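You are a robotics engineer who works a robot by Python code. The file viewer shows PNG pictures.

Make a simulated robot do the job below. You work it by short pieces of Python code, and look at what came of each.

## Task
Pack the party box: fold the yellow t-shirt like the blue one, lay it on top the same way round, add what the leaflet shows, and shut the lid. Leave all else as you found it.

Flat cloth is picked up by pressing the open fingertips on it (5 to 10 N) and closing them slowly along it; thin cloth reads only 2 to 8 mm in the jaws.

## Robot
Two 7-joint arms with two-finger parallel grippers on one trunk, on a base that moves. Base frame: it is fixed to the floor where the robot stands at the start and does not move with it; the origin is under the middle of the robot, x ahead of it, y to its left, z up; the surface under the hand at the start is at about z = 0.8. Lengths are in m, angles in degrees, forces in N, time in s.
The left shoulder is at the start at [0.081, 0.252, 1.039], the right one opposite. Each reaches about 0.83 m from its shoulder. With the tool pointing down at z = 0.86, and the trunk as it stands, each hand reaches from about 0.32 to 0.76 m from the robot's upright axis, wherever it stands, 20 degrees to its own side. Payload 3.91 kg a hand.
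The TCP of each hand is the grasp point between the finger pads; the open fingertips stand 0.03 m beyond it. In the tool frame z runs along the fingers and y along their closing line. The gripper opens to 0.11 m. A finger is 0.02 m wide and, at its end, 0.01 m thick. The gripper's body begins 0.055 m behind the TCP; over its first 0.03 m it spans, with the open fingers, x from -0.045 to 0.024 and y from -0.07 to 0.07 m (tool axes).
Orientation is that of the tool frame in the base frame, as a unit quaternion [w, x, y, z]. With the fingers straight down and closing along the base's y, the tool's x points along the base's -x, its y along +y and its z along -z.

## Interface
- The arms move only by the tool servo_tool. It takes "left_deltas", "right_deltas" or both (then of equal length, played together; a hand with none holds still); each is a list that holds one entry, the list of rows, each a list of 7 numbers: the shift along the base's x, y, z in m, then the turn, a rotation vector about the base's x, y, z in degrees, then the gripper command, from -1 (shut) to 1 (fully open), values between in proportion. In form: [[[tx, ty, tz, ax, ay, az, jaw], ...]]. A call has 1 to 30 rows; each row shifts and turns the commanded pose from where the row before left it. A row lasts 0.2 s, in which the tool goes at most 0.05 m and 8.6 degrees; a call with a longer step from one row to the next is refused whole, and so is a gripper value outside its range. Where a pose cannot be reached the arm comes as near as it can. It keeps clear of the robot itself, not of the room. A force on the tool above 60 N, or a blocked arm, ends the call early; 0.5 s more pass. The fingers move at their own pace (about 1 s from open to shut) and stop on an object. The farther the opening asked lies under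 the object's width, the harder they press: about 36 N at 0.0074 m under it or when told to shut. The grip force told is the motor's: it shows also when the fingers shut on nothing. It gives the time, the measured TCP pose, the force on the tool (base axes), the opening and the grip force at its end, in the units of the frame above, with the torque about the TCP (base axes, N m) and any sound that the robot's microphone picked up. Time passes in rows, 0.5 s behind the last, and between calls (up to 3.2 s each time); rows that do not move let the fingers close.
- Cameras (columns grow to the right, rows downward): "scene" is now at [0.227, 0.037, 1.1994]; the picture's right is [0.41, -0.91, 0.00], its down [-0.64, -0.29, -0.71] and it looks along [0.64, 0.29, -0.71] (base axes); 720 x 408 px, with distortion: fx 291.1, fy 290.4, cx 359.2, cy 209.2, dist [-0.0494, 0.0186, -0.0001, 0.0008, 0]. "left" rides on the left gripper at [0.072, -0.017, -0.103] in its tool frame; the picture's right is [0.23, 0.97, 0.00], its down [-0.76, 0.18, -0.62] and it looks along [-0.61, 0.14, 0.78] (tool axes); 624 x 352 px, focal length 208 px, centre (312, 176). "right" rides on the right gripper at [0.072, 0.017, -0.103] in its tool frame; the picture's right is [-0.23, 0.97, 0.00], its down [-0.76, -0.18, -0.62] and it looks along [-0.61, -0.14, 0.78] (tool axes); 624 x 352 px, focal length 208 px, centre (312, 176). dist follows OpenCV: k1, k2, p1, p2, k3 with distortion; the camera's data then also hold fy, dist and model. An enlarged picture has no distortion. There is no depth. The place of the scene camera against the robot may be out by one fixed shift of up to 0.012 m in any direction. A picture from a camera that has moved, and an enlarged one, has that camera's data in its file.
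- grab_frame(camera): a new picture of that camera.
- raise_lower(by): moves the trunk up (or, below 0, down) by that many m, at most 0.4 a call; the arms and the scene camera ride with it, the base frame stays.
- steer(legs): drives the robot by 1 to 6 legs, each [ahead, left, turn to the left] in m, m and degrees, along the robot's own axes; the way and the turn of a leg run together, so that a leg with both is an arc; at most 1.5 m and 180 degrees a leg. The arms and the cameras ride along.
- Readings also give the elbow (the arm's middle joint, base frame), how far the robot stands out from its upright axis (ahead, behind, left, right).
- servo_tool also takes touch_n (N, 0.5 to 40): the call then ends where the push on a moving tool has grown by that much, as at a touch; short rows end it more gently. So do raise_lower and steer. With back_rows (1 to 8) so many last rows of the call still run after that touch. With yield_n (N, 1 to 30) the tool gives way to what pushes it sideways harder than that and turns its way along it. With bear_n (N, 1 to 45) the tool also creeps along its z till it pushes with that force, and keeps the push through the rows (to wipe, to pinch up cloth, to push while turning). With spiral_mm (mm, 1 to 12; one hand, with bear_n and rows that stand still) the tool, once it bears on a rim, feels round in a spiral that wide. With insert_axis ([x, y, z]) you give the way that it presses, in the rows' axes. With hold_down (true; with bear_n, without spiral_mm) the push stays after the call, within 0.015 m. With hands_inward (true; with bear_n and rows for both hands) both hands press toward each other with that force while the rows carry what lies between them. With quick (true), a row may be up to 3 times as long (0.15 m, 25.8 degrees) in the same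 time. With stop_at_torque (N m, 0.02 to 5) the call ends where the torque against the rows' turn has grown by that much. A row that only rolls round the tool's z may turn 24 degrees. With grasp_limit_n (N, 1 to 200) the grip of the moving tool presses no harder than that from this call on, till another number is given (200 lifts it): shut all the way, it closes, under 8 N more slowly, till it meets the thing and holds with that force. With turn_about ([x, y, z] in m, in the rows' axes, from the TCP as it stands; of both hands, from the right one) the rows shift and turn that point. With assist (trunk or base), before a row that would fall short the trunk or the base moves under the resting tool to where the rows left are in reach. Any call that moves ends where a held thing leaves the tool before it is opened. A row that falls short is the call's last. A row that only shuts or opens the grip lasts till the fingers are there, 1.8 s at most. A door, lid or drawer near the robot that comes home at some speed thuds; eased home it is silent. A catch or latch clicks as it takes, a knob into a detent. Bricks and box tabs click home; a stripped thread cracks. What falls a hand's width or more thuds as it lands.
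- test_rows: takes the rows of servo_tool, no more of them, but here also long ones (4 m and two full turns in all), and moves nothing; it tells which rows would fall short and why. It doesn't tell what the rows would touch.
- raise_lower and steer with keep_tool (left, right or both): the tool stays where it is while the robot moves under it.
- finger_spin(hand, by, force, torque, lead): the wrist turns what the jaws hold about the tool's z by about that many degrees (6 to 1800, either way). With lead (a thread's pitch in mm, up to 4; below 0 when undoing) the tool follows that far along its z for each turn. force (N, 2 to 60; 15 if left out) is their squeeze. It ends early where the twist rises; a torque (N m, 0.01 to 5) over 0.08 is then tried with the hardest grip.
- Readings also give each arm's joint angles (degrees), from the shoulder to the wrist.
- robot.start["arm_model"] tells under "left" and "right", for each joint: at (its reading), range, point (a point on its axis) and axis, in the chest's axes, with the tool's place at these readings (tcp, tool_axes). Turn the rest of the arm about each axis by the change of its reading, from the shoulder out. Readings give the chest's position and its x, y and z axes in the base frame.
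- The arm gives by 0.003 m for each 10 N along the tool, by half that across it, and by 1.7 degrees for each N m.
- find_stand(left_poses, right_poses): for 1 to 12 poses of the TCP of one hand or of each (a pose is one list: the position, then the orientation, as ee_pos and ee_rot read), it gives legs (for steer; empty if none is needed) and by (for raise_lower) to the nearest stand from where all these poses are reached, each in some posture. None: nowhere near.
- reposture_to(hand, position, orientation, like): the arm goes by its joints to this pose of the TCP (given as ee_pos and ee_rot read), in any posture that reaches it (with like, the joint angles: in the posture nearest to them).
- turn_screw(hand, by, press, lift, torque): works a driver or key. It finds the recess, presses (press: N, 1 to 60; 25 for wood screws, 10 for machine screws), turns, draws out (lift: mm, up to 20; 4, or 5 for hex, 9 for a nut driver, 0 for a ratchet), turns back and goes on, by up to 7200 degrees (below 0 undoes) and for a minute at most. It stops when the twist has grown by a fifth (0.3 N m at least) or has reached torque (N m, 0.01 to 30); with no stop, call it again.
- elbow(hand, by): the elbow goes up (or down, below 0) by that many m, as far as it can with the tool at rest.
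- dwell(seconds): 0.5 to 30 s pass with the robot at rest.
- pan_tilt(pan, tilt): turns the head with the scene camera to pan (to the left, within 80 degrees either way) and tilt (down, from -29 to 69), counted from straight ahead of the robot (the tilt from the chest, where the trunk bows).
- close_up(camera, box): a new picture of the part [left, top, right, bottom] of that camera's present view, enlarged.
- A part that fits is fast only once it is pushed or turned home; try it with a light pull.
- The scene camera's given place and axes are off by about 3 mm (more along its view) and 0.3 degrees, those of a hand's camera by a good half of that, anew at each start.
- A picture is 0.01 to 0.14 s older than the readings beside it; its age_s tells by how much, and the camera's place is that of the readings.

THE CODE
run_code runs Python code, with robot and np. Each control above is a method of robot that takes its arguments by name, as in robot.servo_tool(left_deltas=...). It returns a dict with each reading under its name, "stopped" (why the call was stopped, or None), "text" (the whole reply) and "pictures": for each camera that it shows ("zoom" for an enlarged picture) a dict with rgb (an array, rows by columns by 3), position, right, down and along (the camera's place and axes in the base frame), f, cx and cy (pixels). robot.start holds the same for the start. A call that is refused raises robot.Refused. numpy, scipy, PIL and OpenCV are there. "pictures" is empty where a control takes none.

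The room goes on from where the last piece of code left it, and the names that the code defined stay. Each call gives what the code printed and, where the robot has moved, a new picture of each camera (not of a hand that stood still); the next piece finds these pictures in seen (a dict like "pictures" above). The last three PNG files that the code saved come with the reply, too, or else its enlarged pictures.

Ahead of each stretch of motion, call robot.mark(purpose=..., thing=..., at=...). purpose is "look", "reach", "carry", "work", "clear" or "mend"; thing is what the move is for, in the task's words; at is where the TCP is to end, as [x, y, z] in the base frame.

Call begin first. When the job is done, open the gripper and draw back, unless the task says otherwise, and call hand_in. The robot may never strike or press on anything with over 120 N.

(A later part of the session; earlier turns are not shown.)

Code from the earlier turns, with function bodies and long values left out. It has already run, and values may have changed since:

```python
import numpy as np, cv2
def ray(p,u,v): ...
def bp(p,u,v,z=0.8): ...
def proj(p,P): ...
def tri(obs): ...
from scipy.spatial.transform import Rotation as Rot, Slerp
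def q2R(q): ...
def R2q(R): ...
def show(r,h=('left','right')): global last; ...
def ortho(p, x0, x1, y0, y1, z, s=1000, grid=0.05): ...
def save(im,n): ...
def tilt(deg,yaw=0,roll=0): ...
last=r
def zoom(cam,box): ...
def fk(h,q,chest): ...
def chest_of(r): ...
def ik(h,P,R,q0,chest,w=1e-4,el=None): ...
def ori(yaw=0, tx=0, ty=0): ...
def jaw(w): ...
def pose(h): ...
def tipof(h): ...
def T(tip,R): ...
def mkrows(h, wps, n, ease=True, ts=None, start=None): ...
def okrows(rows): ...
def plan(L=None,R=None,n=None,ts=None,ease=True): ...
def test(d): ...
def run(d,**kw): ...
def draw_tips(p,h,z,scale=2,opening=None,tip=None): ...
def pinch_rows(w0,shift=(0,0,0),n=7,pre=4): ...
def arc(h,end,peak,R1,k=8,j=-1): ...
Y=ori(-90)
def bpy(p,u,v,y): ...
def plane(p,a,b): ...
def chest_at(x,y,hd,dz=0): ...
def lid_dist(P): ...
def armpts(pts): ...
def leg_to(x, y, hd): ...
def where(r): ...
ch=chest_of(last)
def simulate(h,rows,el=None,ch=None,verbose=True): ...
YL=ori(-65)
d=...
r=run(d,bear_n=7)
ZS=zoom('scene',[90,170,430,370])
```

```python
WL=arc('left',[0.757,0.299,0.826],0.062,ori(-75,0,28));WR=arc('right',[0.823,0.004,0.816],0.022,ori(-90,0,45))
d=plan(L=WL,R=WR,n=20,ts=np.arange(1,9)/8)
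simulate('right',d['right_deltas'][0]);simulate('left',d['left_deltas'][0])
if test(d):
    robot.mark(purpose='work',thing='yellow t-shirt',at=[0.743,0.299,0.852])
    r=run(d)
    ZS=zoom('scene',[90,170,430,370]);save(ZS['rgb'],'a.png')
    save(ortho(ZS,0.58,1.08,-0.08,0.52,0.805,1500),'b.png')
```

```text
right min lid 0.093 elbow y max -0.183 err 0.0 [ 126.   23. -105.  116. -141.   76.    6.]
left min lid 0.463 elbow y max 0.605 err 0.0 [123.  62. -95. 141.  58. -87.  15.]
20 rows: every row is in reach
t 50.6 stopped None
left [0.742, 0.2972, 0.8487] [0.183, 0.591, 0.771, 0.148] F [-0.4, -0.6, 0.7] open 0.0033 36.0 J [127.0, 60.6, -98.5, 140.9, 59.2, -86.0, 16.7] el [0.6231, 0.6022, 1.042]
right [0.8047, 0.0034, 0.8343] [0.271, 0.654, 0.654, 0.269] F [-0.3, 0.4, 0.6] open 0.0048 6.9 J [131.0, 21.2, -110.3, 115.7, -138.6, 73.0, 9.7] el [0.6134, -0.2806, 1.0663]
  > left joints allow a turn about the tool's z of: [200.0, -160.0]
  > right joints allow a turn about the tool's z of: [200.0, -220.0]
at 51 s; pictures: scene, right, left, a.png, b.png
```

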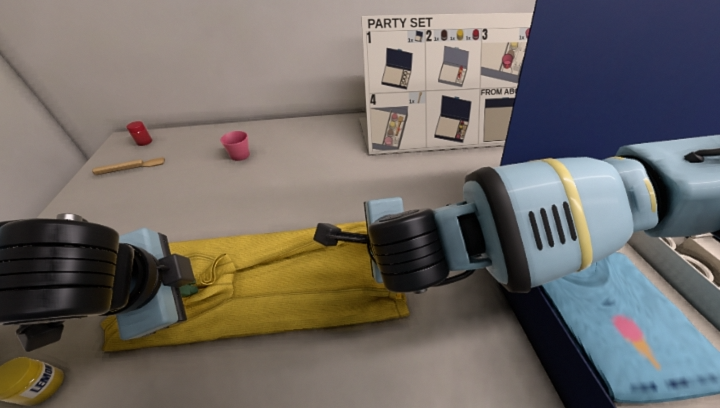

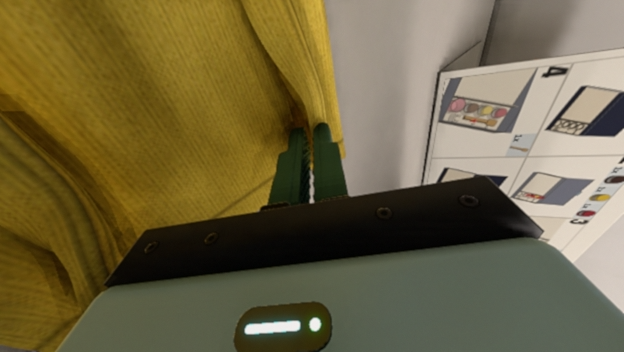

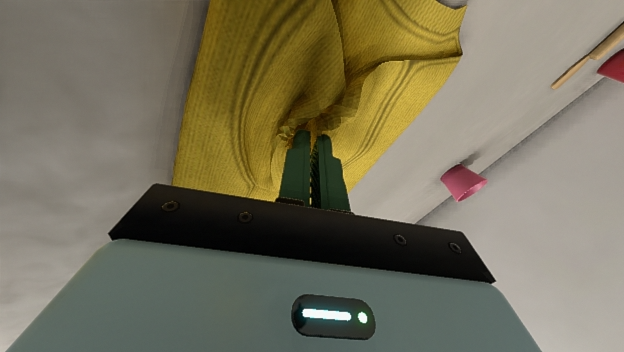

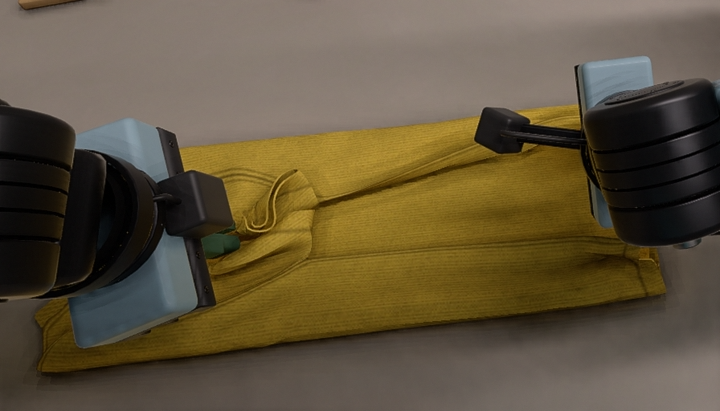

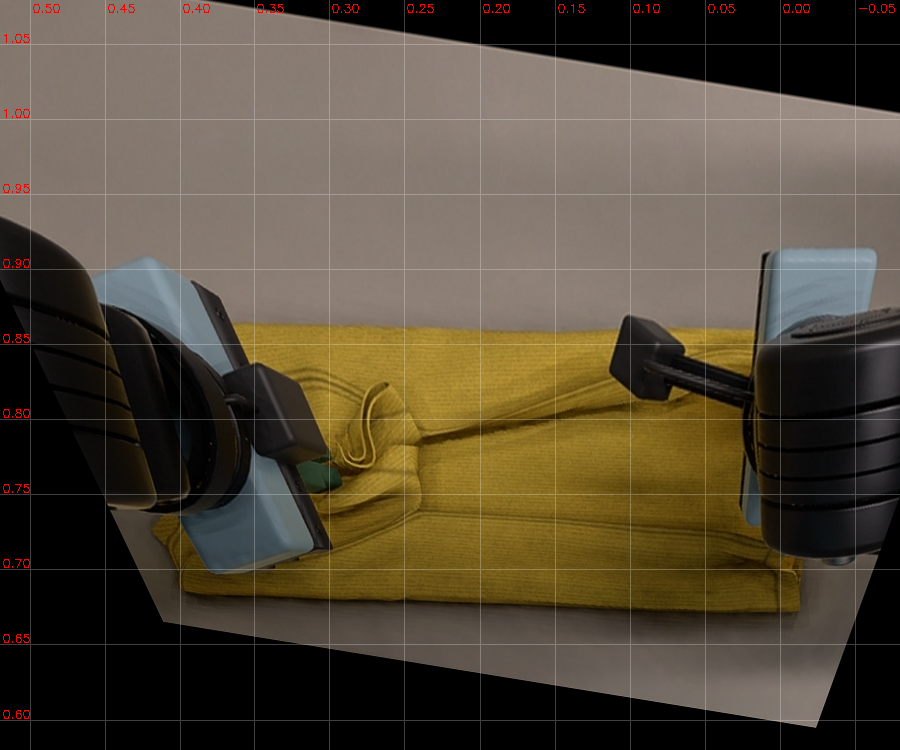

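```python
robot.mark(purpose='clear',thing='yellow t-shirt',at=[0.76,0.004,0.875])
j=jaw(0.016)
rl=[[-0.003,0,0.001,0,1,0,-1],[-0.002,0,0.001,0,1,0,-1],[-0.001,0,0.001,0,0,0,j],[-0.002,0,0.002,0,0,0,j],[-0.002,0,0,0,1,0,j],[-0.005,0,0,0,2,0,j],[-0.006,0,0.001,0,3,0,j],[-0.006,0,0.002,0,3,0,j],[-0.004,0,0.008,0,4,0,j],[0,0,0.012,0,5,0,j],[0.003,0,0.012,0,5,0,j]]
rr=[[-0.005,0,0.001,0,0,0,-1],[-0.004,0,0.001,0,0,0,-1],[-0.001,0,0.002,0,0,0,j],[-0.001,0,0.002,0,0,0,j],[-0.002,0,0,0,0,0,j],[-0.008,0,0,0,1,0,j],[-0.012,0,0.001,0,2,0,j],[-0.012,0,0.001,0,3,0,j],[-0.010,0,0.005,0,5,0,j],[-0.002,0,0.014,0,7,0,j],[0.003,0,0.016,0,7,0,j]]
d=dict(left_deltas=[rl],right_deltas=[rr])
if test(d): r=run(d)
ZS=zoom('scene',[90,170,430,370]);save(ZS['rgb'],'a.png')
save(ortho(ZS,0.58,1.08,-0.08,0.52,0.805,1500),'b.png')
save(zoom('scene',[355,10,535,160])['rgb'],'c.png')
```

```text
11 rows: every row is in reach
t 53.2 stopped None
left [0.7149, 0.3004, 0.8881] [0.015, 0.609, 0.793, 0.015] F [0.3, -0.8, -0.3] open 0.0162 0.1 J [130.7, 59.2, -91.5, 130.5, 93.6, -91.2, 5.6] el [0.6302, 0.5963, 1.0672]
right [0.7492, 0.0046, 0.8768] [0.122, 0.695, 0.698, 0.123] F [0.4, 0.6, -0.3] open 0.0155 0.0 J [135.4, 22.9, -100.8, 113.9, -102.3, 77.2, -6.2] el [0.6028, -0.2884, 1.1052]
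  > left joints allow a turn about the tool's z of: [170.0, -160.0]
  > right joints allow a turn about the tool's z of: [180.0, -160.0]
at 53 s; pictures: scene, right, left, a.png, b.png, c.png
```

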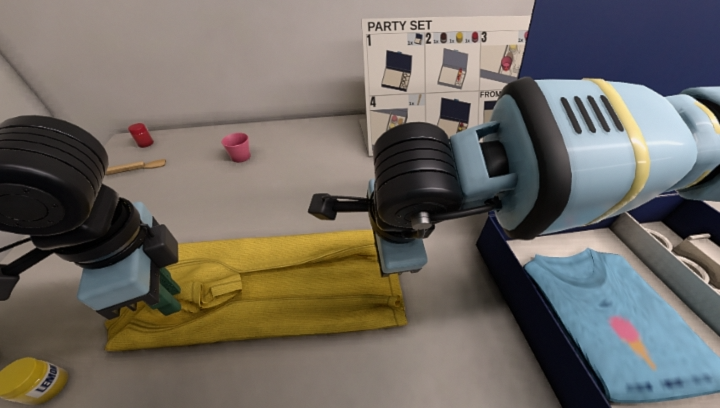

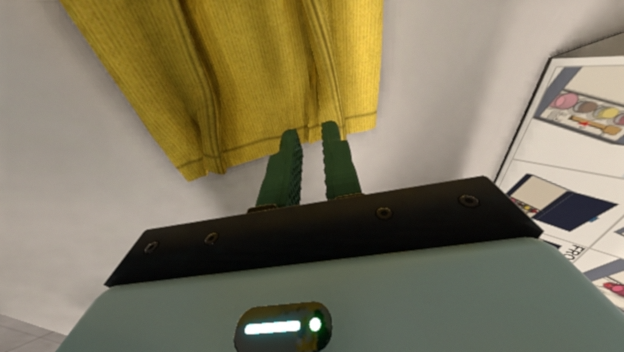

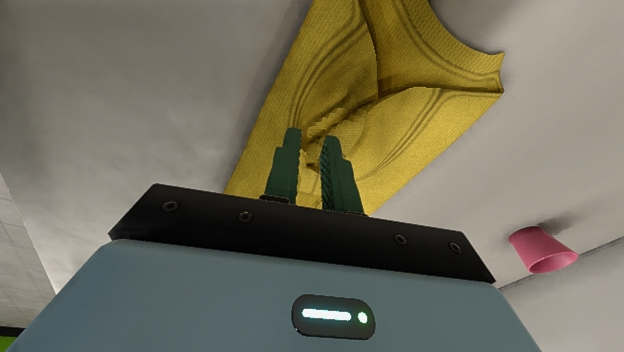

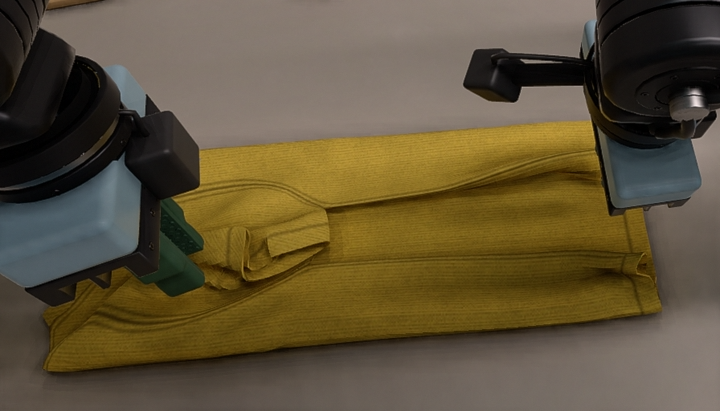

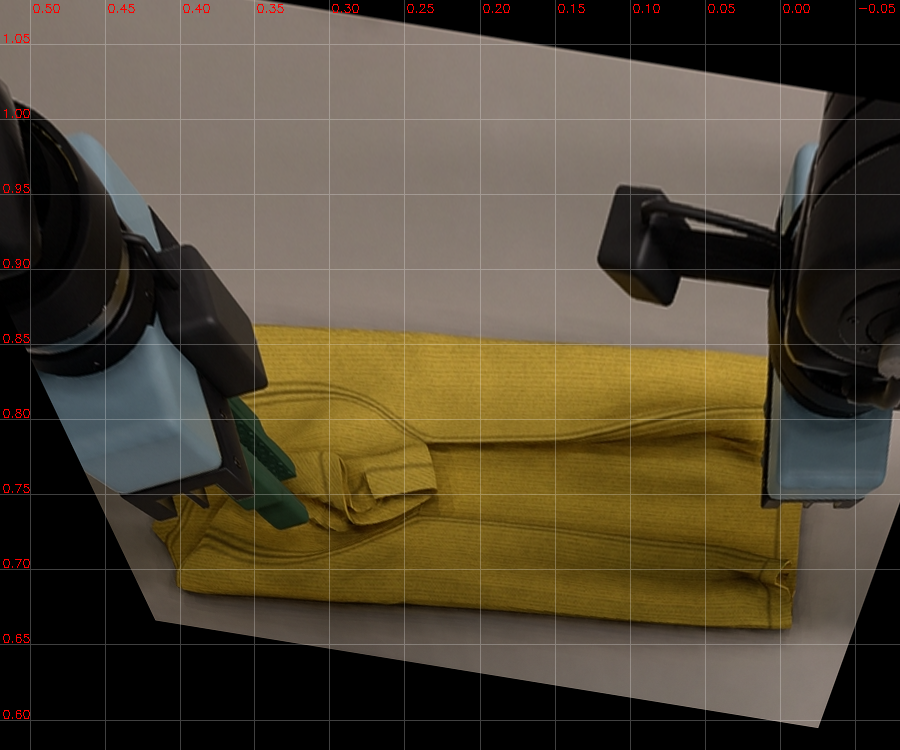

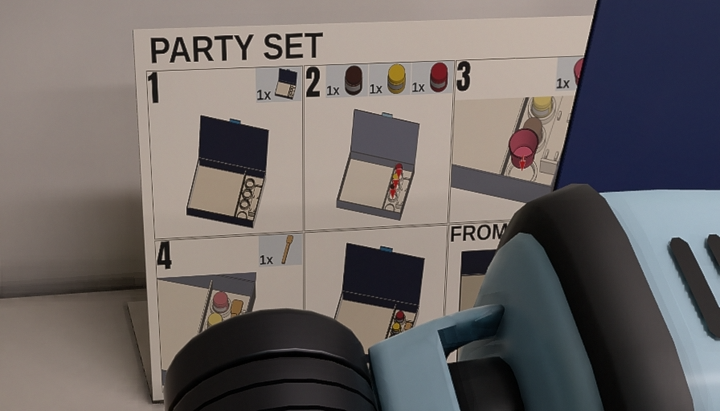

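```python
def caps(h,q,ch):
    P,Tm,pp=fk(h,q,ch);C=[]
    for t in np.linspace(0,1,6): C.append((pp[1]+(pp[3]-pp[1])*t,0.065))
    for t in np.linspace(0,1,8): C.append((pp[3]+(pp[5]-pp[3])*t,0.062 if 0.45<t<0.75 else 0.055))
    C.append((P+Tm@[0,0,-0.135],0.042));C.append((P+Tm@[0.072,0,-0.103],0.025))
    for y in (-0.04,0,0.04): C.append((P+Tm@[-0.01,y,-0.085],0.036))
    return np.array([c[0] for c in C]),np.array([c[1] for c in C])
def armgap(ql,qr,ch):
    a,ra=caps('left',ql,ch);b,rb=caps('right',qr,ch)
    return (np.linalg.norm(a[:,None]-b[None],axis=2)-ra[:,None]-rb[None]).min()
def lidgap(h,q,ch):
    a,ra=caps(h,q,ch);return (lid_dist(a)-ra).min()
YAW=-183.6
def RL(tx=0,yaw=YAW): return ori(yaw,tx,-6)
def RR(tx=0,yaw=YAW): return ori(yaw,tx,7)
seq=[([0.846,0.372,0.805],[0.706,0.381,0.805],0),([0.835,0.19,0.87],[0.695,0.2,0.87],10),([0.823,0.01,0.82],[0.683,0.02,0.82],20),([0.835,0.17,0.81],[0.695,0.18,0.81],0)]
for base in ((0.2728,0.1228,-9.3),(0.30,0.14,-15),(0.33,0.15,-15),(0.31,0.15,-22),(0.33,0.12,-22)):
    ch=chest_at(*base);print(base)
    ql=np.array([130,59,-91,130,93,-91,-110.]);qr=np.array([135,22,-100,113,-90,77,85.])
    for a,b,tx in seq:
        ql,e1,_,pl=ik('left',T(a,RL(tx)),RL(tx),ql,ch,el=1.06);qr,e2,_,pr=ik('right',T(b,RR(tx)),RR(tx),qr,ch,el=1.06)
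        print('  ',ql.round(0),round(e1,3),qr.round(0),round(e2,3),'elY %.3f gap %.3f lid %.3f %.3f'%(pl[3][1],armgap(ql,qr,ch),lidgap('left',ql,ch),lidgap('right',qr,ch)))
```

```text
(0.2728, 0.1228, -9.3)
   [ 129.   56. -101.   96.   97.  -88. -136.] 0.0 [ 119.  -23.  -90.   75. -103.   75.   92.] 0.057 elY 0.581 gap 0.044 lid 0.467 0.162
   [ 128.   26.  -89.   86.   96. -105. -114.] 0.0 [127.  -3. -85.  97. -94.  85.  96.] 0.0 elY 0.428 gap 0.029 lid 0.265 0.107
   [ 127.  -14. -102.   42.   99. -105. -118.] 0.0 [127.  35. -97. 124. -94.  64.  86.] 0.0 elY 0.200 gap 0.025 lid 0.053 0.121
   [ 128.   29.  -98.   89.  100.  -86. -116.] 0.0 [128.  -6. -96.  95. -93.  83.  96.] 0.0 elY 0.443 gap 0.030 lid 0.265 0.112
(0.3, 0.14, -15)
   [ 131.   67. -102.  108.   96.  -88. -128.] 0.0 [ 117.  -23.  -90.   82. -105.   74.   94.] 0.066 elY 0.607 gap 0.048 lid 0.467 0.143
   [ 129.   35.  -89.   98.   99. -104. -104.] 0.0 [127.  -6. -85. 100. -94.  85.  96.] 0.0 elY 0.446 gap 0.029 lid 0.265 0.107
   [ 127.   -4. -100.   59.  100. -104. -105.] 0.0 [127.  32. -97. 125. -93.  63.  84.] 0.0 elY 0.227 gap 0.029 lid 0.053 0.124
   [ 128.   38.  -98.  101.   99.  -86. -107.] 0.0 [128. -10. -95.  98. -93.  84.  96.] 0.0 elY 0.462 gap 0.030 lid 0.265 0.110
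(0.33, 0.15, -15)
   [ 132.   69. -102.  115.   96.  -87. -123.] 0.0 [ 117.  -23.  -90.   86. -104.   77.   97.] 0.06 elY 0.624 gap 0.038 lid 0.467 0.126
   [ 129.   34.  -89.  103.  100. -104.  -98.] 0.0 [127.  -5. -84. 107. -94.  85. 101.] 0.0 elY 0.454 gap 0.029 lid 0.265 0.078
   [ 127.   -4.  -99.   65.  101. -104.  -99.] 0.0 [128.  35. -97. 132. -95.  64.  87.] 0.0 elY 0.235 gap 0.029 lid 0.053 0.119
   [ 128.   37.  -98.  106.   98.  -85. -101.] 0.0 [128.  -8. -95. 105. -94.  84. 102.] 0.0 elY 0.470 gap 0.030 lid 0.265 0.082
(0.31, 0.15, -22)
   [ 133.   80. -103.  116.   95.  -89. -125.] 0.0 [ 115.  -23.  -90.   87. -107.   71.   92.] 0.084 elY 0.618 gap 0.066 lid 0.467 0.141
   [ 130.   45.  -90.  107.  101. -103.  -98.] 0.0 [127. -12. -84.  97. -93.  84.  92.] 0.0 elY 0.454 gap 0.029 lid 0.265 0.129
   [ 127.    7.  -99.   71.  101. -104.  -96.] 0.0 [127.  25. -96. 121. -91.  63.  78.] 0.0 elY 0.238 gap 0.029 lid 0.053 0.124
   [ 129.   48.  -99.  109.   98.  -85. -101.] 0.0 [128. -15. -95.  95. -93.  83.  92.] 0.0 elY 0.470 gap 0.030 lid 0.265 0.132
(0.33, 0.12, -22)
   [ 130.   86. -100.  120.   94.  -90. -128.] 0.0 [ 112.  -23.  -90.   90. -110.   69.   94.] 0.1 elY 0.609 gap 0.078 lid 0.467 0.111
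   [ 130.   51.  -90.  114.  101. -104.  -96.] 0.0 [127. -17. -84.  96. -94.  85.  96.] 0.0 elY 0.456 gap 0.029 lid 0.265 0.108
   [ 128.   13.  -98.   83.  101. -103.  -91.] 0.0 [127.  21. -96. 124. -94.  63.  86.] 0.0 elY 0.241 gap 0.029 lid 0.053 0.120
   [ 130.   54.  -99.  116.   97.  -85. -100.] 0.0 [128. -20. -95.  94. -93.  83.  96.] 0.0 elY 0.472 gap 0.030 lid 0.265 0.113
at 53 s; pictures: none, as the robot has not moved
```

```python
import itertools,time
t0=time.time();res=[]
for base in itertools.product((0.2,0.24,0.28,0.32),(0.14,0.18,0.22,0.26),(-15,-8,0)):
    ch=chest_at(*base)
    ql=np.array([130,59,-91,100,93,-91,-110.]);qr=np.array([125,-10,-95,80,-90,77,85.]);E=[];ey=[];g=[]
    for a,b,tx in (seq[0],seq[2]):
        ql,e1,_,pl=ik('left',T(a,RL(tx)),RL(tx),ql,ch,el=1.06);qr,e2,_,pr=ik('right',T(b,RR(tx)),RR(tx),qr,ch,el=1.06)
        E+= [e1,e2];ey.append(pl[3][1]);g.append(armgap(ql,qr,ch))
    res.append((max(E),base,np.round(E,3),round(max(ey),3),np.round(g,3)))
res.sort(key=lambda x:x[0])
for x in res[:16]: print(x[1:])
print(time.time()-t0)
try:
    o=robot.find_stand(left_poses=[list(T(a,RL(tx)))+R2q(RL(tx)) for a,b,tx in seq],right_poses=[list(T(b,RR(tx)))+R2q(RR(tx)) for a,b,tx in seq]);print(o['text'])
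except Exception as e: print(e)
```

```text
((0.32, 0.14, 0), array([0.   , 0.014, 0.014, 0.   ]), np.float64(0.6), array([0.029, 0.023]))
((0.32, 0.18, -8), array([0.   , 0.02 , 0.005, 0.   ]), np.float64(0.627), array([0.028, 0.026]))
((0.32, 0.26, -15), array([0.   , 0.001, 0.021, 0.   ]), np.float64(0.655), array([0.03 , 0.019]))
((0.28, 0.18, -8), array([0.   , 0.021, 0.016, 0.   ]), np.float64(0.607), array([0.031, 0.02 ]))
((0.32, 0.22, -15), array([0.   , 0.022, 0.001, 0.   ]), np.float64(0.646), array([0.029, 0.027]))
((0.28, 0.22, -15), array([0.   , 0.024, 0.012, 0.   ]), np.float64(0.629), array([0.033, 0.022]))
((0.28, 0.14, 0), array([0.   , 0.014, 0.025, 0.   ]), np.float64(0.577), array([0.025, 0.012]))
((0.32, 0.22, -8), array([0.   , 0.   , 0.025, 0.   ]), np.float64(0.639), array([0.03 , 0.016]))
((0.24, 0.18, -8), array([0.   , 0.025, 0.028, 0.   ]), np.float64(0.584), array([0.036, 0.007]))
((0.24, 0.22, -15), array([0.   , 0.029, 0.024, 0.   ]), np.float64(0.609), array([0.039, 0.01 ]))
((0.28, 0.26, -15), array([0.   , 0.004, 0.03 , 0.   ]), np.float64(0.64), array([0.031, 0.009]))
((0.32, 0.18, 0), array([0.   , 0.   , 0.033, 0.001]), np.float64(0.615), array([0.029, 0.01 ]))
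((0.28, 0.22, -8), array([0.   , 0.   , 0.034, 0.   ]), np.float64(0.62), array([0.03 , 0.007]))
((0.24, 0.14, 0), array([0.   , 0.017, 0.037, 0.   ]), np.float64(0.548), array([ 0.016, -0.   ]))
((0.2, 0.22, -15), array([0.   , 0.036, 0.038, 0.   ]), np.float64(0.584), array([ 0.047, -0.005]))
((0.24, 0.26, -15), array([0.   , 0.009, 0.041, 0.   ]), np.float64(0.62), array([ 0.034, -0.001]))
6.163433790206909
legs: None
by: None
at 53 s; pictures: scene
```

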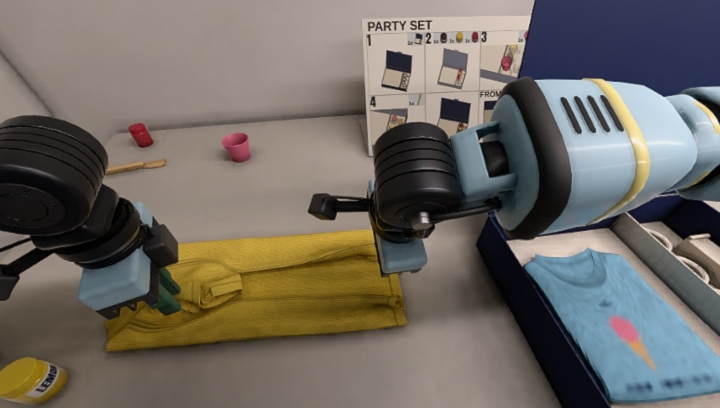

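```python
for base in ((0.273,0.13,5),(0.273,0.135,6)):
    ch=chest_at(*base);print(base)
    ql=np.array([130,59,-91,130,93,-91,-110.]);qr=np.array([135,22,-100,113,-90,77,85.])
    for a,b,tx in seq[:2]:
        ql,e1,_,pl=ik('left',T(a,RL(tx)),RL(tx),ql,ch,el=1.06);qr,e2,_,pr=ik('right',T(b,RR(tx)),RR(tx),qr,ch,el=1.06)
        print('  ',ql.round(0),round(e1,3),qr.round(0),round(e2,3),'elY %.3f gap %.3f lid %.3f %.3f'%(pl[3][1],armgap(ql,qr,ch),lidgap('left',ql,ch),lidgap('right',qr,ch)))
for hd in (-9,-4,1,6):
    ch=chest_at(0.273,0.13,hd);print(hd,lidgap('right',last['right_joint angles'],ch))
robot.mark(purpose='reach',thing='yellow t-shirt',at=[0.706,0.381,0.855])
r=robot.steer(legs=[leg_to(0.273,0.135,6)],keep_tool='left');show(r);where(r)
```

```text
(0.273, 0.13, 5)
   [ 127.   30.  -99.   78.   99.  -88. -142.] 0.0 [121. -23. -90.  63. -99.  89.  95.] 0.002 elY 0.555 gap -0.004 lid 0.467 0.218
   [ 128.    1.  -89.   63.   93. -105. -126.] 0.0 [126.  15. -85. 113. -94.  86. 107.] 0.0 elY 0.393 gap 0.016 lid 0.265 0.047
(0.273, 0.135, 6)
   [ 127.   28.  -99.   76.   99.  -88. -142.] 0.0 [129. -22. -99.  65. -88.  82.  97.] 0.0 elY 0.554 gap -0.007 lid 0.467 0.225
   [ 128.   -2.  -89.   60.   93. -105. -127.] 0.0 [127.  17. -85. 115. -94.  86. 108.] 0.0 elY 0.390 gap 0.015 lid 0.265 0.044
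-9 0.1127141435959623
-4 0.10699153341688117
1 0.08580775929835102
6 0.057505140839821486
t 56.0 stopped None
left [0.7149, 0.3002, 0.8877] [0.014, 0.606, 0.795, 0.016] F [-0.3, -0.9, 0.4] open 0.0162 0.0 J [128.3, 33.8, -90.4, 114.7, 92.5, -90.3, 0.0] el [0.5948, 0.5852, 1.071]
right [0.7634, 0.1476, 0.8765] [0.106, 0.596, 0.784, 0.14] F [0.2, -1.9, -1.2] open 0.0155 0.1 J [135.0, 22.9, -101.2, 113.9, -102.8, 76.9, -5.9] el [0.6979, -0.1729, 1.1053]
base [0.2678, 0.1414, 6.1] out [0.527, 0.314, 0.472, 0.417] chest [0.3345, 0.1433, 1.0567] [0.8321, 0.0897, -0.5473] [-0.308, 0.206]
at 56 s; pictures: scene, right
```

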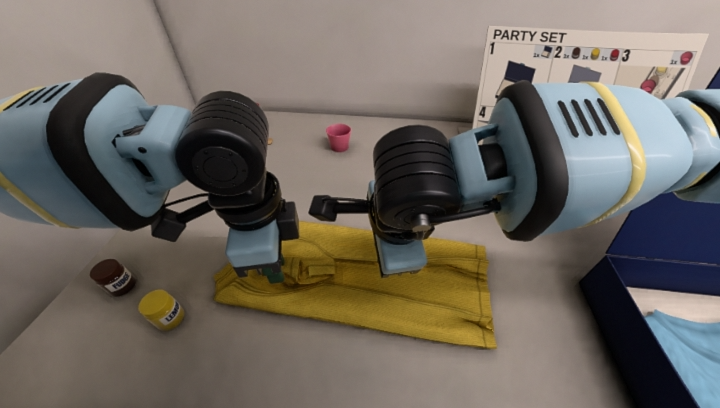

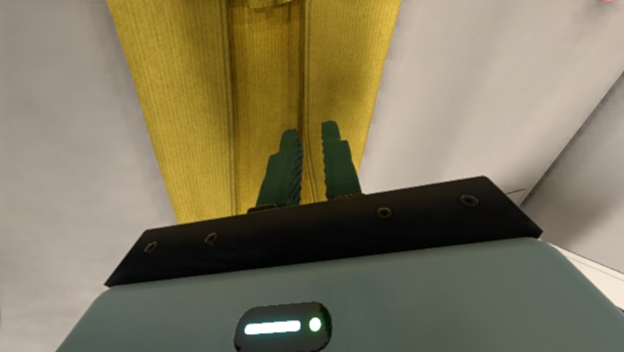

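```python
save(zoom('scene',[590,25,720,110])['rgb'],'a.png')
def sim2(d,elL=None,elR=None,ch=None):
    ch=ch or chest_of(last);st={}
    for h in ('left','right'): st[h]=[*pose(h),np.array(last[h+'_joint angles'])]
    n=len(list(d.values())[0][0]);G=[]
    for i in range(n):
        e=0;ey=0
        for h,el in (('left',elL),('right',elR)):
            if h+'_deltas' in d:
                x=d[h+'_deltas'][0][i];s=st[h];s[0]=s[0]+np.array(x[:3]);s[1]=Rot.from_rotvec(np.radians(x[3:6]))*s[1]
                s[2],e1,_,pp=ik(h,s[0],s[1],s[2],ch,el=el or last[h+'_elbow'][2]);e=max(e,e1);ey=max(ey,pp[3][1])
        G.append((armgap(st['left'][2],st['right'][2],ch),lidgap('left',st['left'][2],ch),lidgap('right',st['right'][2],ch),ey,e))
    G=np.array(G);print('gap',G[:,0].round(3),'\nlid',G[:,1].min().round(3),G[:,2].min().round(3),'elY',G[:,3].max().round(3),'err',G[:,4].max().round(4),st['left'][2].round(0),st['right'][2].round(0))
def RL(tx=0,yaw=YAW): return ori(yaw,tx,-10)
def RR(tx=0,yaw=YAW): return ori(yaw,tx,12)
d=plan(L=[([0.85,0.35,0.90],ori(-140,0,-6),jaw(0.03)),(T([0.846,0.372,0.83],RL()),RL(),jaw(0.034))],R=[([0.705,0.22,0.905],ori(-130,0,14),jaw(0.03)),(T([0.706,0.381,0.83],RR()),RR(),jaw(0.034))],ts=[0.55,1])
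sim2(d);test(d)
sim2(d,elL=1.13)
save(ortho(seen['scene'],0.58,1.0,-0.08,0.52,0.805,1500),'b.png')
```

```text
gap [0.018 0.018 0.019 0.022 0.026 0.033 0.042 0.053 0.064 0.074 0.081 0.078
 0.071 0.064 0.055 0.047 0.04  0.034 0.03  0.026 0.018 0.012 0.006] 
lid 0.426 0.059 elY 0.587 err 0.0 [ 129.   24. -100.   69.  103.  -93. -145.] [ 136.  -22. -104.   69.  -84.   78.  100.]
23 rows: right hand would fall short: row 20, 21, 22, 23 (row 20: the arm would meet the robot's body; short by 0.007 m and 2.0 degrees; no clear posture reaches the last pose from here; it does with the base 0.071 m ahead and 0.071 to the left; with assist the robot looks for a place from which the rows are in reach)
gap [0.018 0.018 0.019 0.022 0.026 0.033 0.042 0.053 0.064 0.074 0.081 0.083
 0.076 0.069 0.061 0.053 0.047 0.04  0.031 0.024 0.016 0.011 0.006] 
lid 0.426 0.059 elY 0.581 err 0.0 [ 141.   20. -124.   69.  122.  -80. -151.] [ 136.  -22. -104.   69.  -84.   78.  100.]
at 56 s; pictures: scene, a.png, b.png
```

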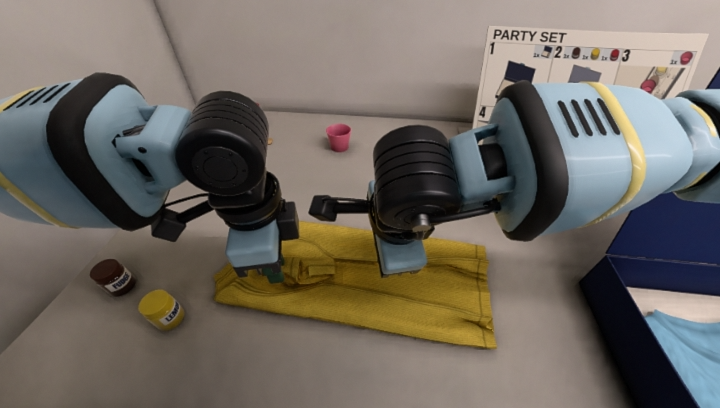

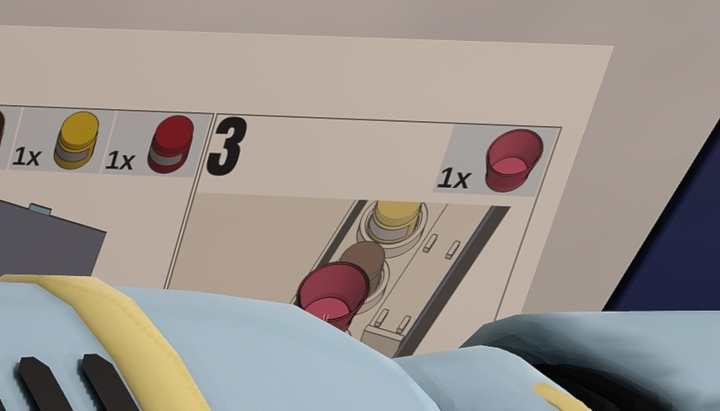

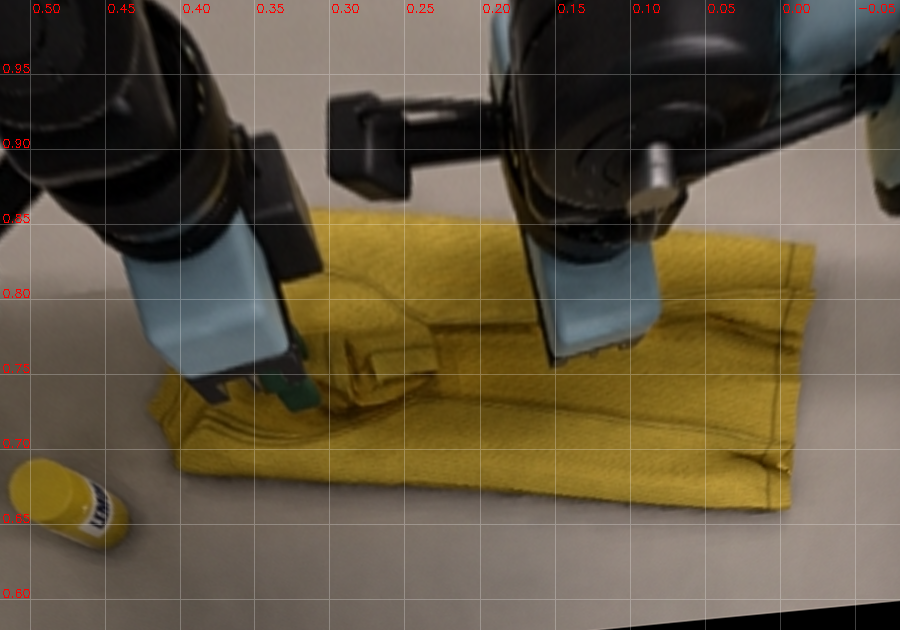

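```python
def tr(L,R):
    d=plan(L=L,R=R,ts=[0.55,1]);n=len(d['left_deltas'][0]);test(d);return d
print('left away')
tr([([0.85,0.40,0.92],ori(-80,0,-6),jaw(0.03)),([0.9,0.5,0.95],ori(-90),jaw(0.034))],[([0.705,0.22,0.905],ori(-130,0,14),jaw(0.03)),(T([0.706,0.381,0.81],RR()),RR(),jaw(0.034))])
for tl,tr_ in ((-10,0),(-20,5),(-20,12),(-20,20),(-10,20),(-25,25)):
    a=ori(YAW,0,tl);b=ori(YAW,0,tr_);print(tl,tr_)
    tr([([0.85,0.35,0.90],ori(-140,0,tl),jaw(0.03)),(T([0.846,0.372,0.81],a),a,jaw(0.034))],[([0.705,0.22,0.905],ori(-130,0,14),jaw(0.03)),(T([0.706,0.381,0.81],b),b,jaw(0.034))])
```

```text
left away
22 rows: right hand would fall short: row 20, 21, 22 (row 20: the arm would meet the robot's body; short by 0.012 m and 3.0 degrees; no clear posture reaches the last pose from here; it does with the base 0.071 m ahead and 0.071 to the left; with assist the robot looks for a place from which the rows are in reach)
-10 0
23 rows: right hand would fall short: row 20, 21, 22, 23 (row 20: the arm would meet the robot's body; short by 0.007 m and 2.0 degrees; no clear posture reaches the last pose from here; it does with the base 0.071 m ahead and 0.071 to the left and the trunk moved by 0.15; with assist the robot looks for a place from which the rows are in reach)
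-20 5
24 rows: right hand would fall short: row 21, 22, 23, 24 (row 21: the arm would meet the robot's body; short by 0.007 m and 2.0 degrees; no clear posture reaches the last pose from here; it does with the base 0.071 m ahead and 0.071 to the left and the trunk moved by -0.15; with assist the robot looks for a place from which the rows are in reach)
-20 12
24 rows: right hand would fall short: row 21, 22, 23, 24 (row 21: the arm would meet the robot's body; short by 0.006 m and 1.0 degrees; no clear posture reaches the last pose from here; it does with the base 0.071 m ahead and 0.071 to the left; with assist the robot looks for a place from which the rows are in reach)
-20 20
24 rows: right hand would fall short: row 21, 22, 23, 24 (row 21: the arm would meet the robot's body; short by 0.007 m and 2.0 degrees; no clear posture reaches the last pose from here; it does with the base 0.071 m ahead and 0.071 to the left; it does with the tool turned by [19.0, -23.0, 7.0] degrees about the base axes; with assist the robot looks for a place from which the rows are in reach)
-10 20
23 rows: right hand would fall short: row 21, 22, 23 (row 21: the arm would meet the robot's body; short by 0.011 m and 3.0 degrees; no clear posture reaches the last pose from here; it does with the base 0.071 m ahead and 0.071 to the left; it does with the tool turned by [19.0, -23.0, 7.0] degrees about the base axes; with assist the robot looks for a place from which the rows are in reach)
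-25 25
24 rows: right hand would fall short: row 21, 22, 23, 24 (row 21: the arm would meet the robot's body; short by 0.007 m and 2.0 degrees; no clear posture reaches the last pose from here; it does with the base 0.071 m ahead and 0.071 to the left; it does with the tool turned by [18.0, -23.0, 8.0] degrees about the base axes; with assist the robot looks for a place from which the rows are in reach)
at 56 s; pictures: scene
```

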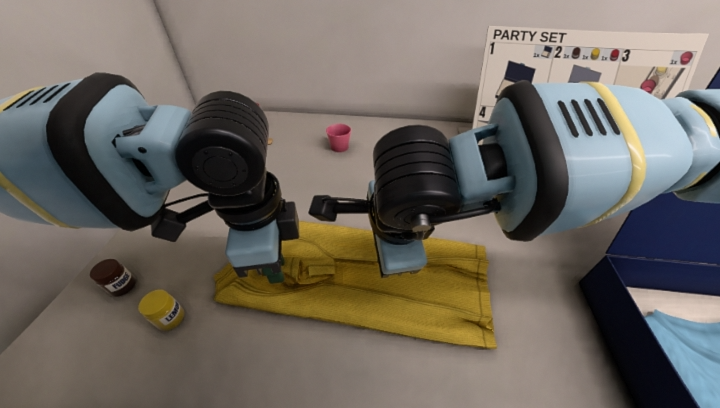

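```python
d=plan(L=[([0.85,0.35,0.90],ori(-140,0,-6),jaw(0.03)),(T([0.846,0.372,0.83],RL()),RL(),jaw(0.034))],R=[([0.705,0.22,0.905],ori(-130,0,14),jaw(0.03)),(T([0.706,0.381,0.83],RR()),RR(),jaw(0.034))],ts=[0.55,1])
P,R=pose('right');q=np.array(last['right_joint angles']);ch=chest_of(last)
for i,x in enumerate(d['right_deltas'][0]):
    P=P+np.array(x[:3]);R=Rot.from_rotvec(np.radians(x[3:6]))*R;q,e,a,pp=ik('right',P,R,q,ch,el=1.1)
    if i>16: print(i+1,P,q.round(0))
def RL(tx=0,yaw=YAW): return ori(yaw,tx,-8)
def RR(tx=0,yaw=YAW): return ori(yaw,tx,10)
def evalstand(base,items):
    ch=chest_at(*base);print(base)
    ql=np.array([130,59,-91,100,93,-91,-110.]);qr=np.array([135,22,-100,113,-90,77,85.])
    for a,b,tx in items:
        ql,e1,_,pl=ik('left',T(a,RL(tx)),RL(tx),ql,ch,el=1.07);qr,e2,_,pr=ik('right',T(b,RR(tx)),RR(tx),qr,ch,el=1.09)
        print('  ',ql.round(0),round(e1,3),qr.round(0),round(e2,3),'elY %.3f gap %.3f lid %.3f %.3f'%(pl[3][1],armgap(ql,qr,ch),lidgap('left',ql,ch),lidgap('right',qr,ch)))
for b in ((0.32,0.22,6),(0.32,0.25,2),(0.33,0.26,0),(0.33,0.28,-4)): evalstand(b,seq[:2])
for b in ((0.32,0.05,0),(0.32,0.08,-5),(0.30,0.10,-10),(0.3,0.03,-3)): evalstand(b,seq[1:])
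```

```text
18 [0.7002 0.326  0.8789] [133. -11. -97.  84. -91.  85.  90.]
19 [0.7    0.341  0.8738] [134. -14. -98.  80. -90.  84.  93.]
20 [0.6999 0.3535 0.8693] [134. -16. -99.  77. -89.  82.  96.]
21 [0.6998 0.364  0.8656] [ 134.  -18. -101.   74.  -88.   81.   97.]
22 [0.6998 0.3729 0.8623] [ 135.  -20. -102.   71.  -87.   80.   99.]
23 [0.6998 0.381  0.8593] [ 135.  -22. -103.   69.  -86.   79.  100.]
(0.32, 0.22, 6)
   [ 129.   22. -101.   85.  102.  -86. -128.] 0.0 [ 134.   -8. -101.   97.  -91.   80.  115.] 0.0 elY 0.609 gap 0.039 lid 0.468 0.205
   [ 130.  -12.  -92.   57.  100. -103. -119.] 0.0 [134.  31. -90. 136. -93.  82. 117.] 0.0 elY 0.413 gap 0.032 lid 0.265 0.027
(0.32, 0.25, 2)
   [ 129.   24. -101.   88.  102.  -86. -123.] 0.0 [ 134.   -8. -101.  100.  -92.   80.  113.] 0.0 elY 0.625 gap 0.041 lid 0.468 0.206
   [ 130.  -11.  -92.   57.  101. -103. -116.] 0.0 [134.  32. -90. 136. -93.  81. 111.] 0.0 elY 0.422 gap 0.035 lid 0.265 0.053
(0.33, 0.26, 0)
   [ 129.   27. -101.   93.  102.  -85. -119.] 0.0 [ 134.   -9. -100.  101.  -92.   80.  114.] 0.0 elY 0.636 gap 0.041 lid 0.468 0.206
   [ 130.   -9.  -91.   62.  101. -103. -112.] 0.0 [134.  32. -90. 137. -93.  81. 111.] 0.0 elY 0.432 gap 0.040 lid 0.265 0.056
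(0.33, 0.28, -4)
   [ 129.   30. -101.   96.  102.  -85. -115.] 0.0 [ 134.   -9. -100.  102.  -92.   79.  111.] 0.0 elY 0.646 gap 0.041 lid 0.468 0.208
   [ 130.   -6.  -91.   64.  102. -103. -109.] 0.0 [134.  31. -90. 135. -92.  80. 105.] 0.0 elY 0.438 gap 0.041 lid 0.265 0.082
(0.32, 0.05, 0)
   [ 130.   26.  -90.   92.   99. -104. -116.] 0.0 [133.  -6. -90. 103. -94.  81. 114.] 0.0 elY 0.420 gap 0.034 lid 0.265 0.038
   [ 129.  -10. -102.   61.  102. -103. -112.] 0.0 [ 134.   32. -103.  138. -107.   63.  117.] 0.0 elY 0.213 gap 0.041 lid 0.056 0.061
   [ 130.   28. -101.   94.  102.  -85. -120.] 0.0 [ 134.  -10. -100.  100.  -92.   80.  113.] 0.0 elY 0.433 gap 0.042 lid 0.266 0.051
(0.32, 0.08, -5)
   [ 130.   29.  -90.   95.  100. -104. -111.] 0.0 [133.  -6. -89. 104. -94.  81. 111.] 0.0 elY 0.433 gap 0.040 lid 0.265 0.054
   [ 129.   -8. -102.   62.  103. -103. -108.] 0.0 [ 134.   32. -104.  137. -104.   61.  109.] 0.0 elY 0.220 gap 0.041 lid 0.056 0.098
   [ 130.   32. -101.   97.  102.  -85. -114.] 0.0 [134. -10. -99. 101. -92.  80. 110.] 0.0 elY 0.446 gap 0.042 lid 0.266 0.064
(0.3, 0.1, -10)
   [ 130.   33.  -91.   95.  100. -104. -110.] 0.0 [133.  -8. -90. 100. -93.  79. 103.] 0.0 elY 0.435 gap 0.041 lid 0.265 0.093
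   [ 129.   -5. -103.   60.  104. -103. -109.] 0.0 [ 134.   30. -103.  130. -100.   58.   98.] 0.0 elY 0.219 gap 0.041 lid 0.056 0.120
   [ 131.   35. -101.   97.  102.  -85. -114.] 0.0 [ 134.  -12. -100.   97.  -91.   78.  103.] 0.0 elY 0.448 gap 0.042 lid 0.266 0.100
(0.3, 0.03, -3)
   [ 130.   32.  -91.   92.   98. -104. -120.] 0.0 [133. -12. -90.  93. -93.  80. 107.] 0.0 elY 0.412 gap 0.030 lid 0.265 0.072
   [ 129.   -3. -102.   65.  101. -103. -112.] 0.0 [ 133.   25. -102.  130. -104.   61.  112.] 0.0 elY 0.212 gap 0.041 lid 0.056 0.084
   [ 130.   34. -101.   94.  102.  -86. -123.] 0.0 [ 134.  -16. -100.   89.  -90.   79.  106.] 0.0 elY 0.424 gap 0.042 lid 0.266 0.084
at 56 s; pictures: none, as the robot has not moved
```

```python
d=plan(L=[([0.84,0.35,0.90],ori(-135,0,-5),jaw(0.03)),(T([0.846,0.372,0.835],RL()),RL(),jaw(0.034))],R=[([0.70,0.19,0.90],ori(-130,0,14),jaw(0.03)),(T([0.652,0.295,0.845],RR()),RR(),jaw(0.034))],ts=[0.55,1])
sim2(d)
if test(d):
    r=run(d)
    r=robot.steer(legs=[leg_to(0.32,0.22,5.5)],keep_tool='left');show(r);where(r)
    print(tipof('left'),tipof('right'))
```

```text
gap [0.019 0.019 0.021 0.023 0.028 0.035 0.044 0.055 0.067 0.079 0.09  0.097
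 0.101 0.101 0.1   0.099 0.098 0.097 0.096 0.095 0.095 0.094] 
lid 0.426 0.059 elY 0.587 err 0.0 [ 129.   26.  -98.   72.  101.  -92. -144.] [134.  -7. -96.  98. -90.  84. 115.]
22 rows: every row is in reach
t 60.7 stopped None
left [0.8498, 0.3714, 0.8631] [0.003, 0.997, -0.031, -0.07] F [0.4, -0.1, 0.2] open 0.0341 0.1 J [123.7, 26.0, -87.5, 72.4, 94.4, -98.5, -142.8] el [0.6187, 0.5485, 1.0379]
right [0.6474, 0.2954, 0.8744] [-0.005, 0.996, -0.032, 0.087] F [-0.2, 0.3, -0.2] open 0.0337 0.1 J [134.0, -6.9, -94.5, 98.2, -90.0, 86.2, 114.8] el [0.6913, -0.0015, 1.0932]
  > left joints allow a turn about the tool's z of: [20.0, -320.0]
  > right joints allow a turn about the tool's z of: [50.0, -280.0]
t 63.5 stopped None
left [0.8497, 0.3709, 0.863] [0.002, 0.997, -0.031, -0.069] F [0.0, 0.2, 0.1] open 0.0341 0.1 J [122.6, 24.0, -86.7, 86.6, 95.6, -97.2, -126.1] el [0.6852, 0.6135, 1.0374]
right [0.701, 0.3704, 0.875] [-0.005, 0.996, -0.037, 0.086] F [0.5, 0.2, 0.3] open 0.0337 0.1 J [133.7, -6.8, -94.8, 98.1, -90.2, 86.0, 114.7] el [0.7417, 0.0706, 1.0951]
base [0.3229, 0.2147, 5.5] out [0.655, 0.315, 0.427, 0.313] chest [0.387, 0.2207, 1.0512] [0.8295, 0.0809, -0.5526] [-0.301, 0.213]
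[0.8456 0.3709 0.8333] [0.7061 0.3705 0.8454]
at 63 s; pictures: scene, right, left
```

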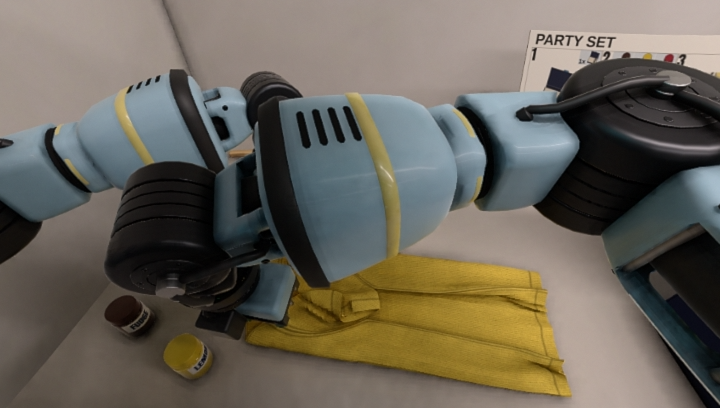

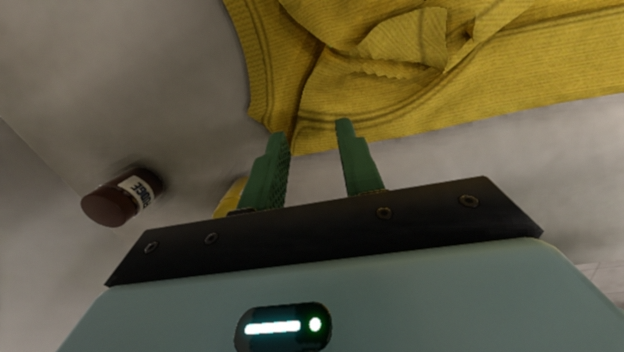

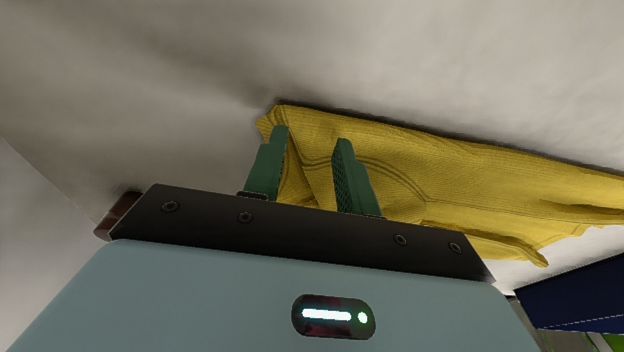

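```python
def mark_tip(im,tip,h,w,x1,y1,s,R=None):
    R=R or pose(h)[1]
    for sg in (-1,1):
        c=np.array([np.array(tip)+R.apply([a,sg*(w/2+b),0]) for a,b in ((-.01,0),(.01,0),(.01,.01),(-.01,.01))])
        cv2.polylines(im,[np.stack([(y1-c[:,1])*s,(x1-c[:,0])*s],1).astype(np.int32)],True,(0,0,255),1)
    return im
a=ortho(seen['right'],0.64,0.9,0.26,0.5,0.807,3000,0.02);mark_tip(a,[0.706,0.381,0],'right',0.034,0.9,0.5,3000);save(a,'a.png')
a=ortho(seen['left'],0.72,0.92,0.26,0.5,0.807,3000,0.02);mark_tip(a,[0.846,0.372,0],'left',0.034,0.92,0.5,3000);save(a,'b.png')
print(bp(seen['scene'],188,352,0.855),bp(seen['scene'],123,310,0.855))
```

```text
[0.6517 0.4433 0.855 ] [0.6908 0.5528 0.855 ]
at 63 s; pictures: a.png, b.png
```

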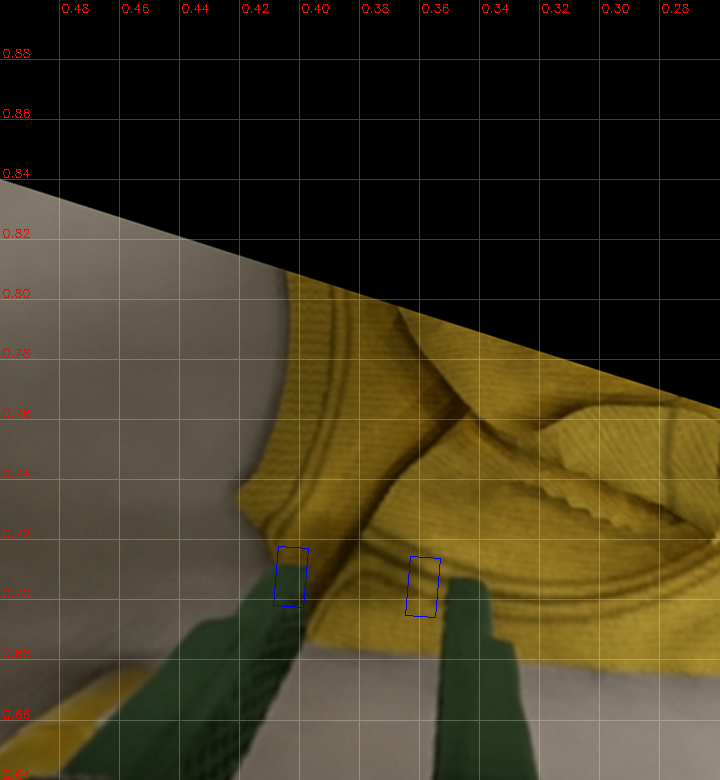

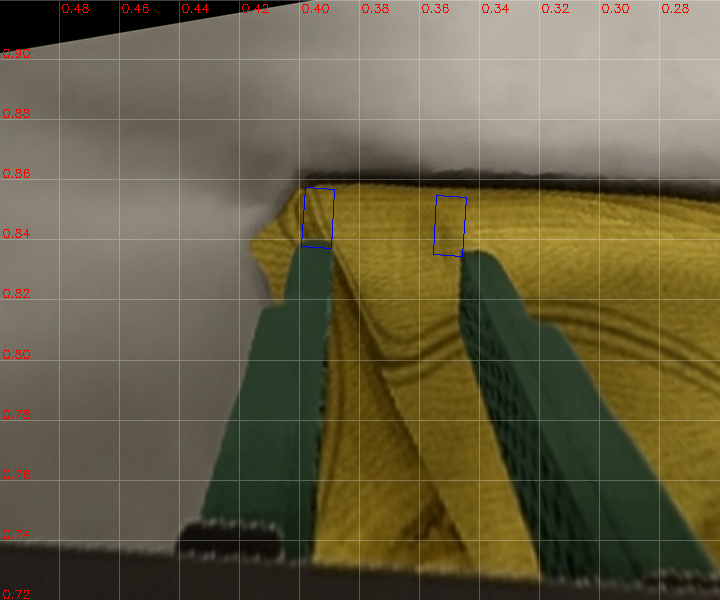

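```python
robot.mark(purpose='work',thing='yellow t-shirt',at=[0.693,0.356,0.835])
d=plan(L=[(T([0.847,0.373,0.809],RL()),RL(),jaw(0.038))],R=[(T([0.698,0.370,0.809],RR()),RR(),jaw(0.038))],n=4)
if test(d):
    r=run(d)
    d=dict(left_deltas=[pinch_rows(0.038,(-0.001,-0.014,0),n=7,pre=4)],right_deltas=[pinch_rows(0.038,(-0.001,-0.014,0),n=7,pre=4)])
    r=run(d,bear_n=8)
    save(zoom('left',[200,60,440,210])['rgb'],'a.png');save(zoom('right',[200,60,440,210])['rgb'],'b.png')
    print(tipof('left'),tipof('right'))
```

```text
4 rows: every row is in reach
t 64.7 stopped None
left [0.8509, 0.3735, 0.8384] [0.002, 0.997, -0.032, -0.069] F [-0.2, -0.1, 0.2] open 0.0382 0.1 J [120.2, 24.2, -87.5, 86.3, 93.4, -95.3, -126.9] el [0.6841, 0.6095, 1.0262]
right [0.693, 0.3691, 0.8383] [-0.005, 0.996, -0.033, 0.087] F [0.1, 0.1, 0.6] open 0.0377 0.0 J [130.7, -7.6, -98.1, 99.5, -93.8, 83.5, 116.8] el [0.7442, 0.0747, 1.0746]
  > left joints allow a turn about the tool's z of: [40.0, -300.0]
  > right joints allow a turn about the tool's z of: [50.0, -290.0]
t 67.2 stopped None
left [0.8504, 0.3602, 0.8343] [0.002, 0.997, -0.031, -0.066] F [-0.5, 1.6, 6.9] open 0.0062 9.4 J [119.6, 22.7, -87.3, 86.0, 92.8, -94.9, -125.5] el [0.688, 0.6027, 1.0175]
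right [0.6918, 0.3567, 0.8352] [-0.007, 0.996, -0.03, 0.089] F [0.2, 1.4, 8.5] open 0.0062 9.8 J [130.6, -5.5, -98.6, 102.4, -94.7, 83.1, 117.4] el [0.7467, 0.0666, 1.0758]
  > left joints allow a turn about the tool's z of: [40.0, -300.0]
  > right joints allow a turn about the tool's z of: [50.0, -290.0]
[0.8464 0.3602 0.8046] [0.6971 0.357  0.8057]
at 67 s; pictures: scene, right, left, a.png, b.png
```

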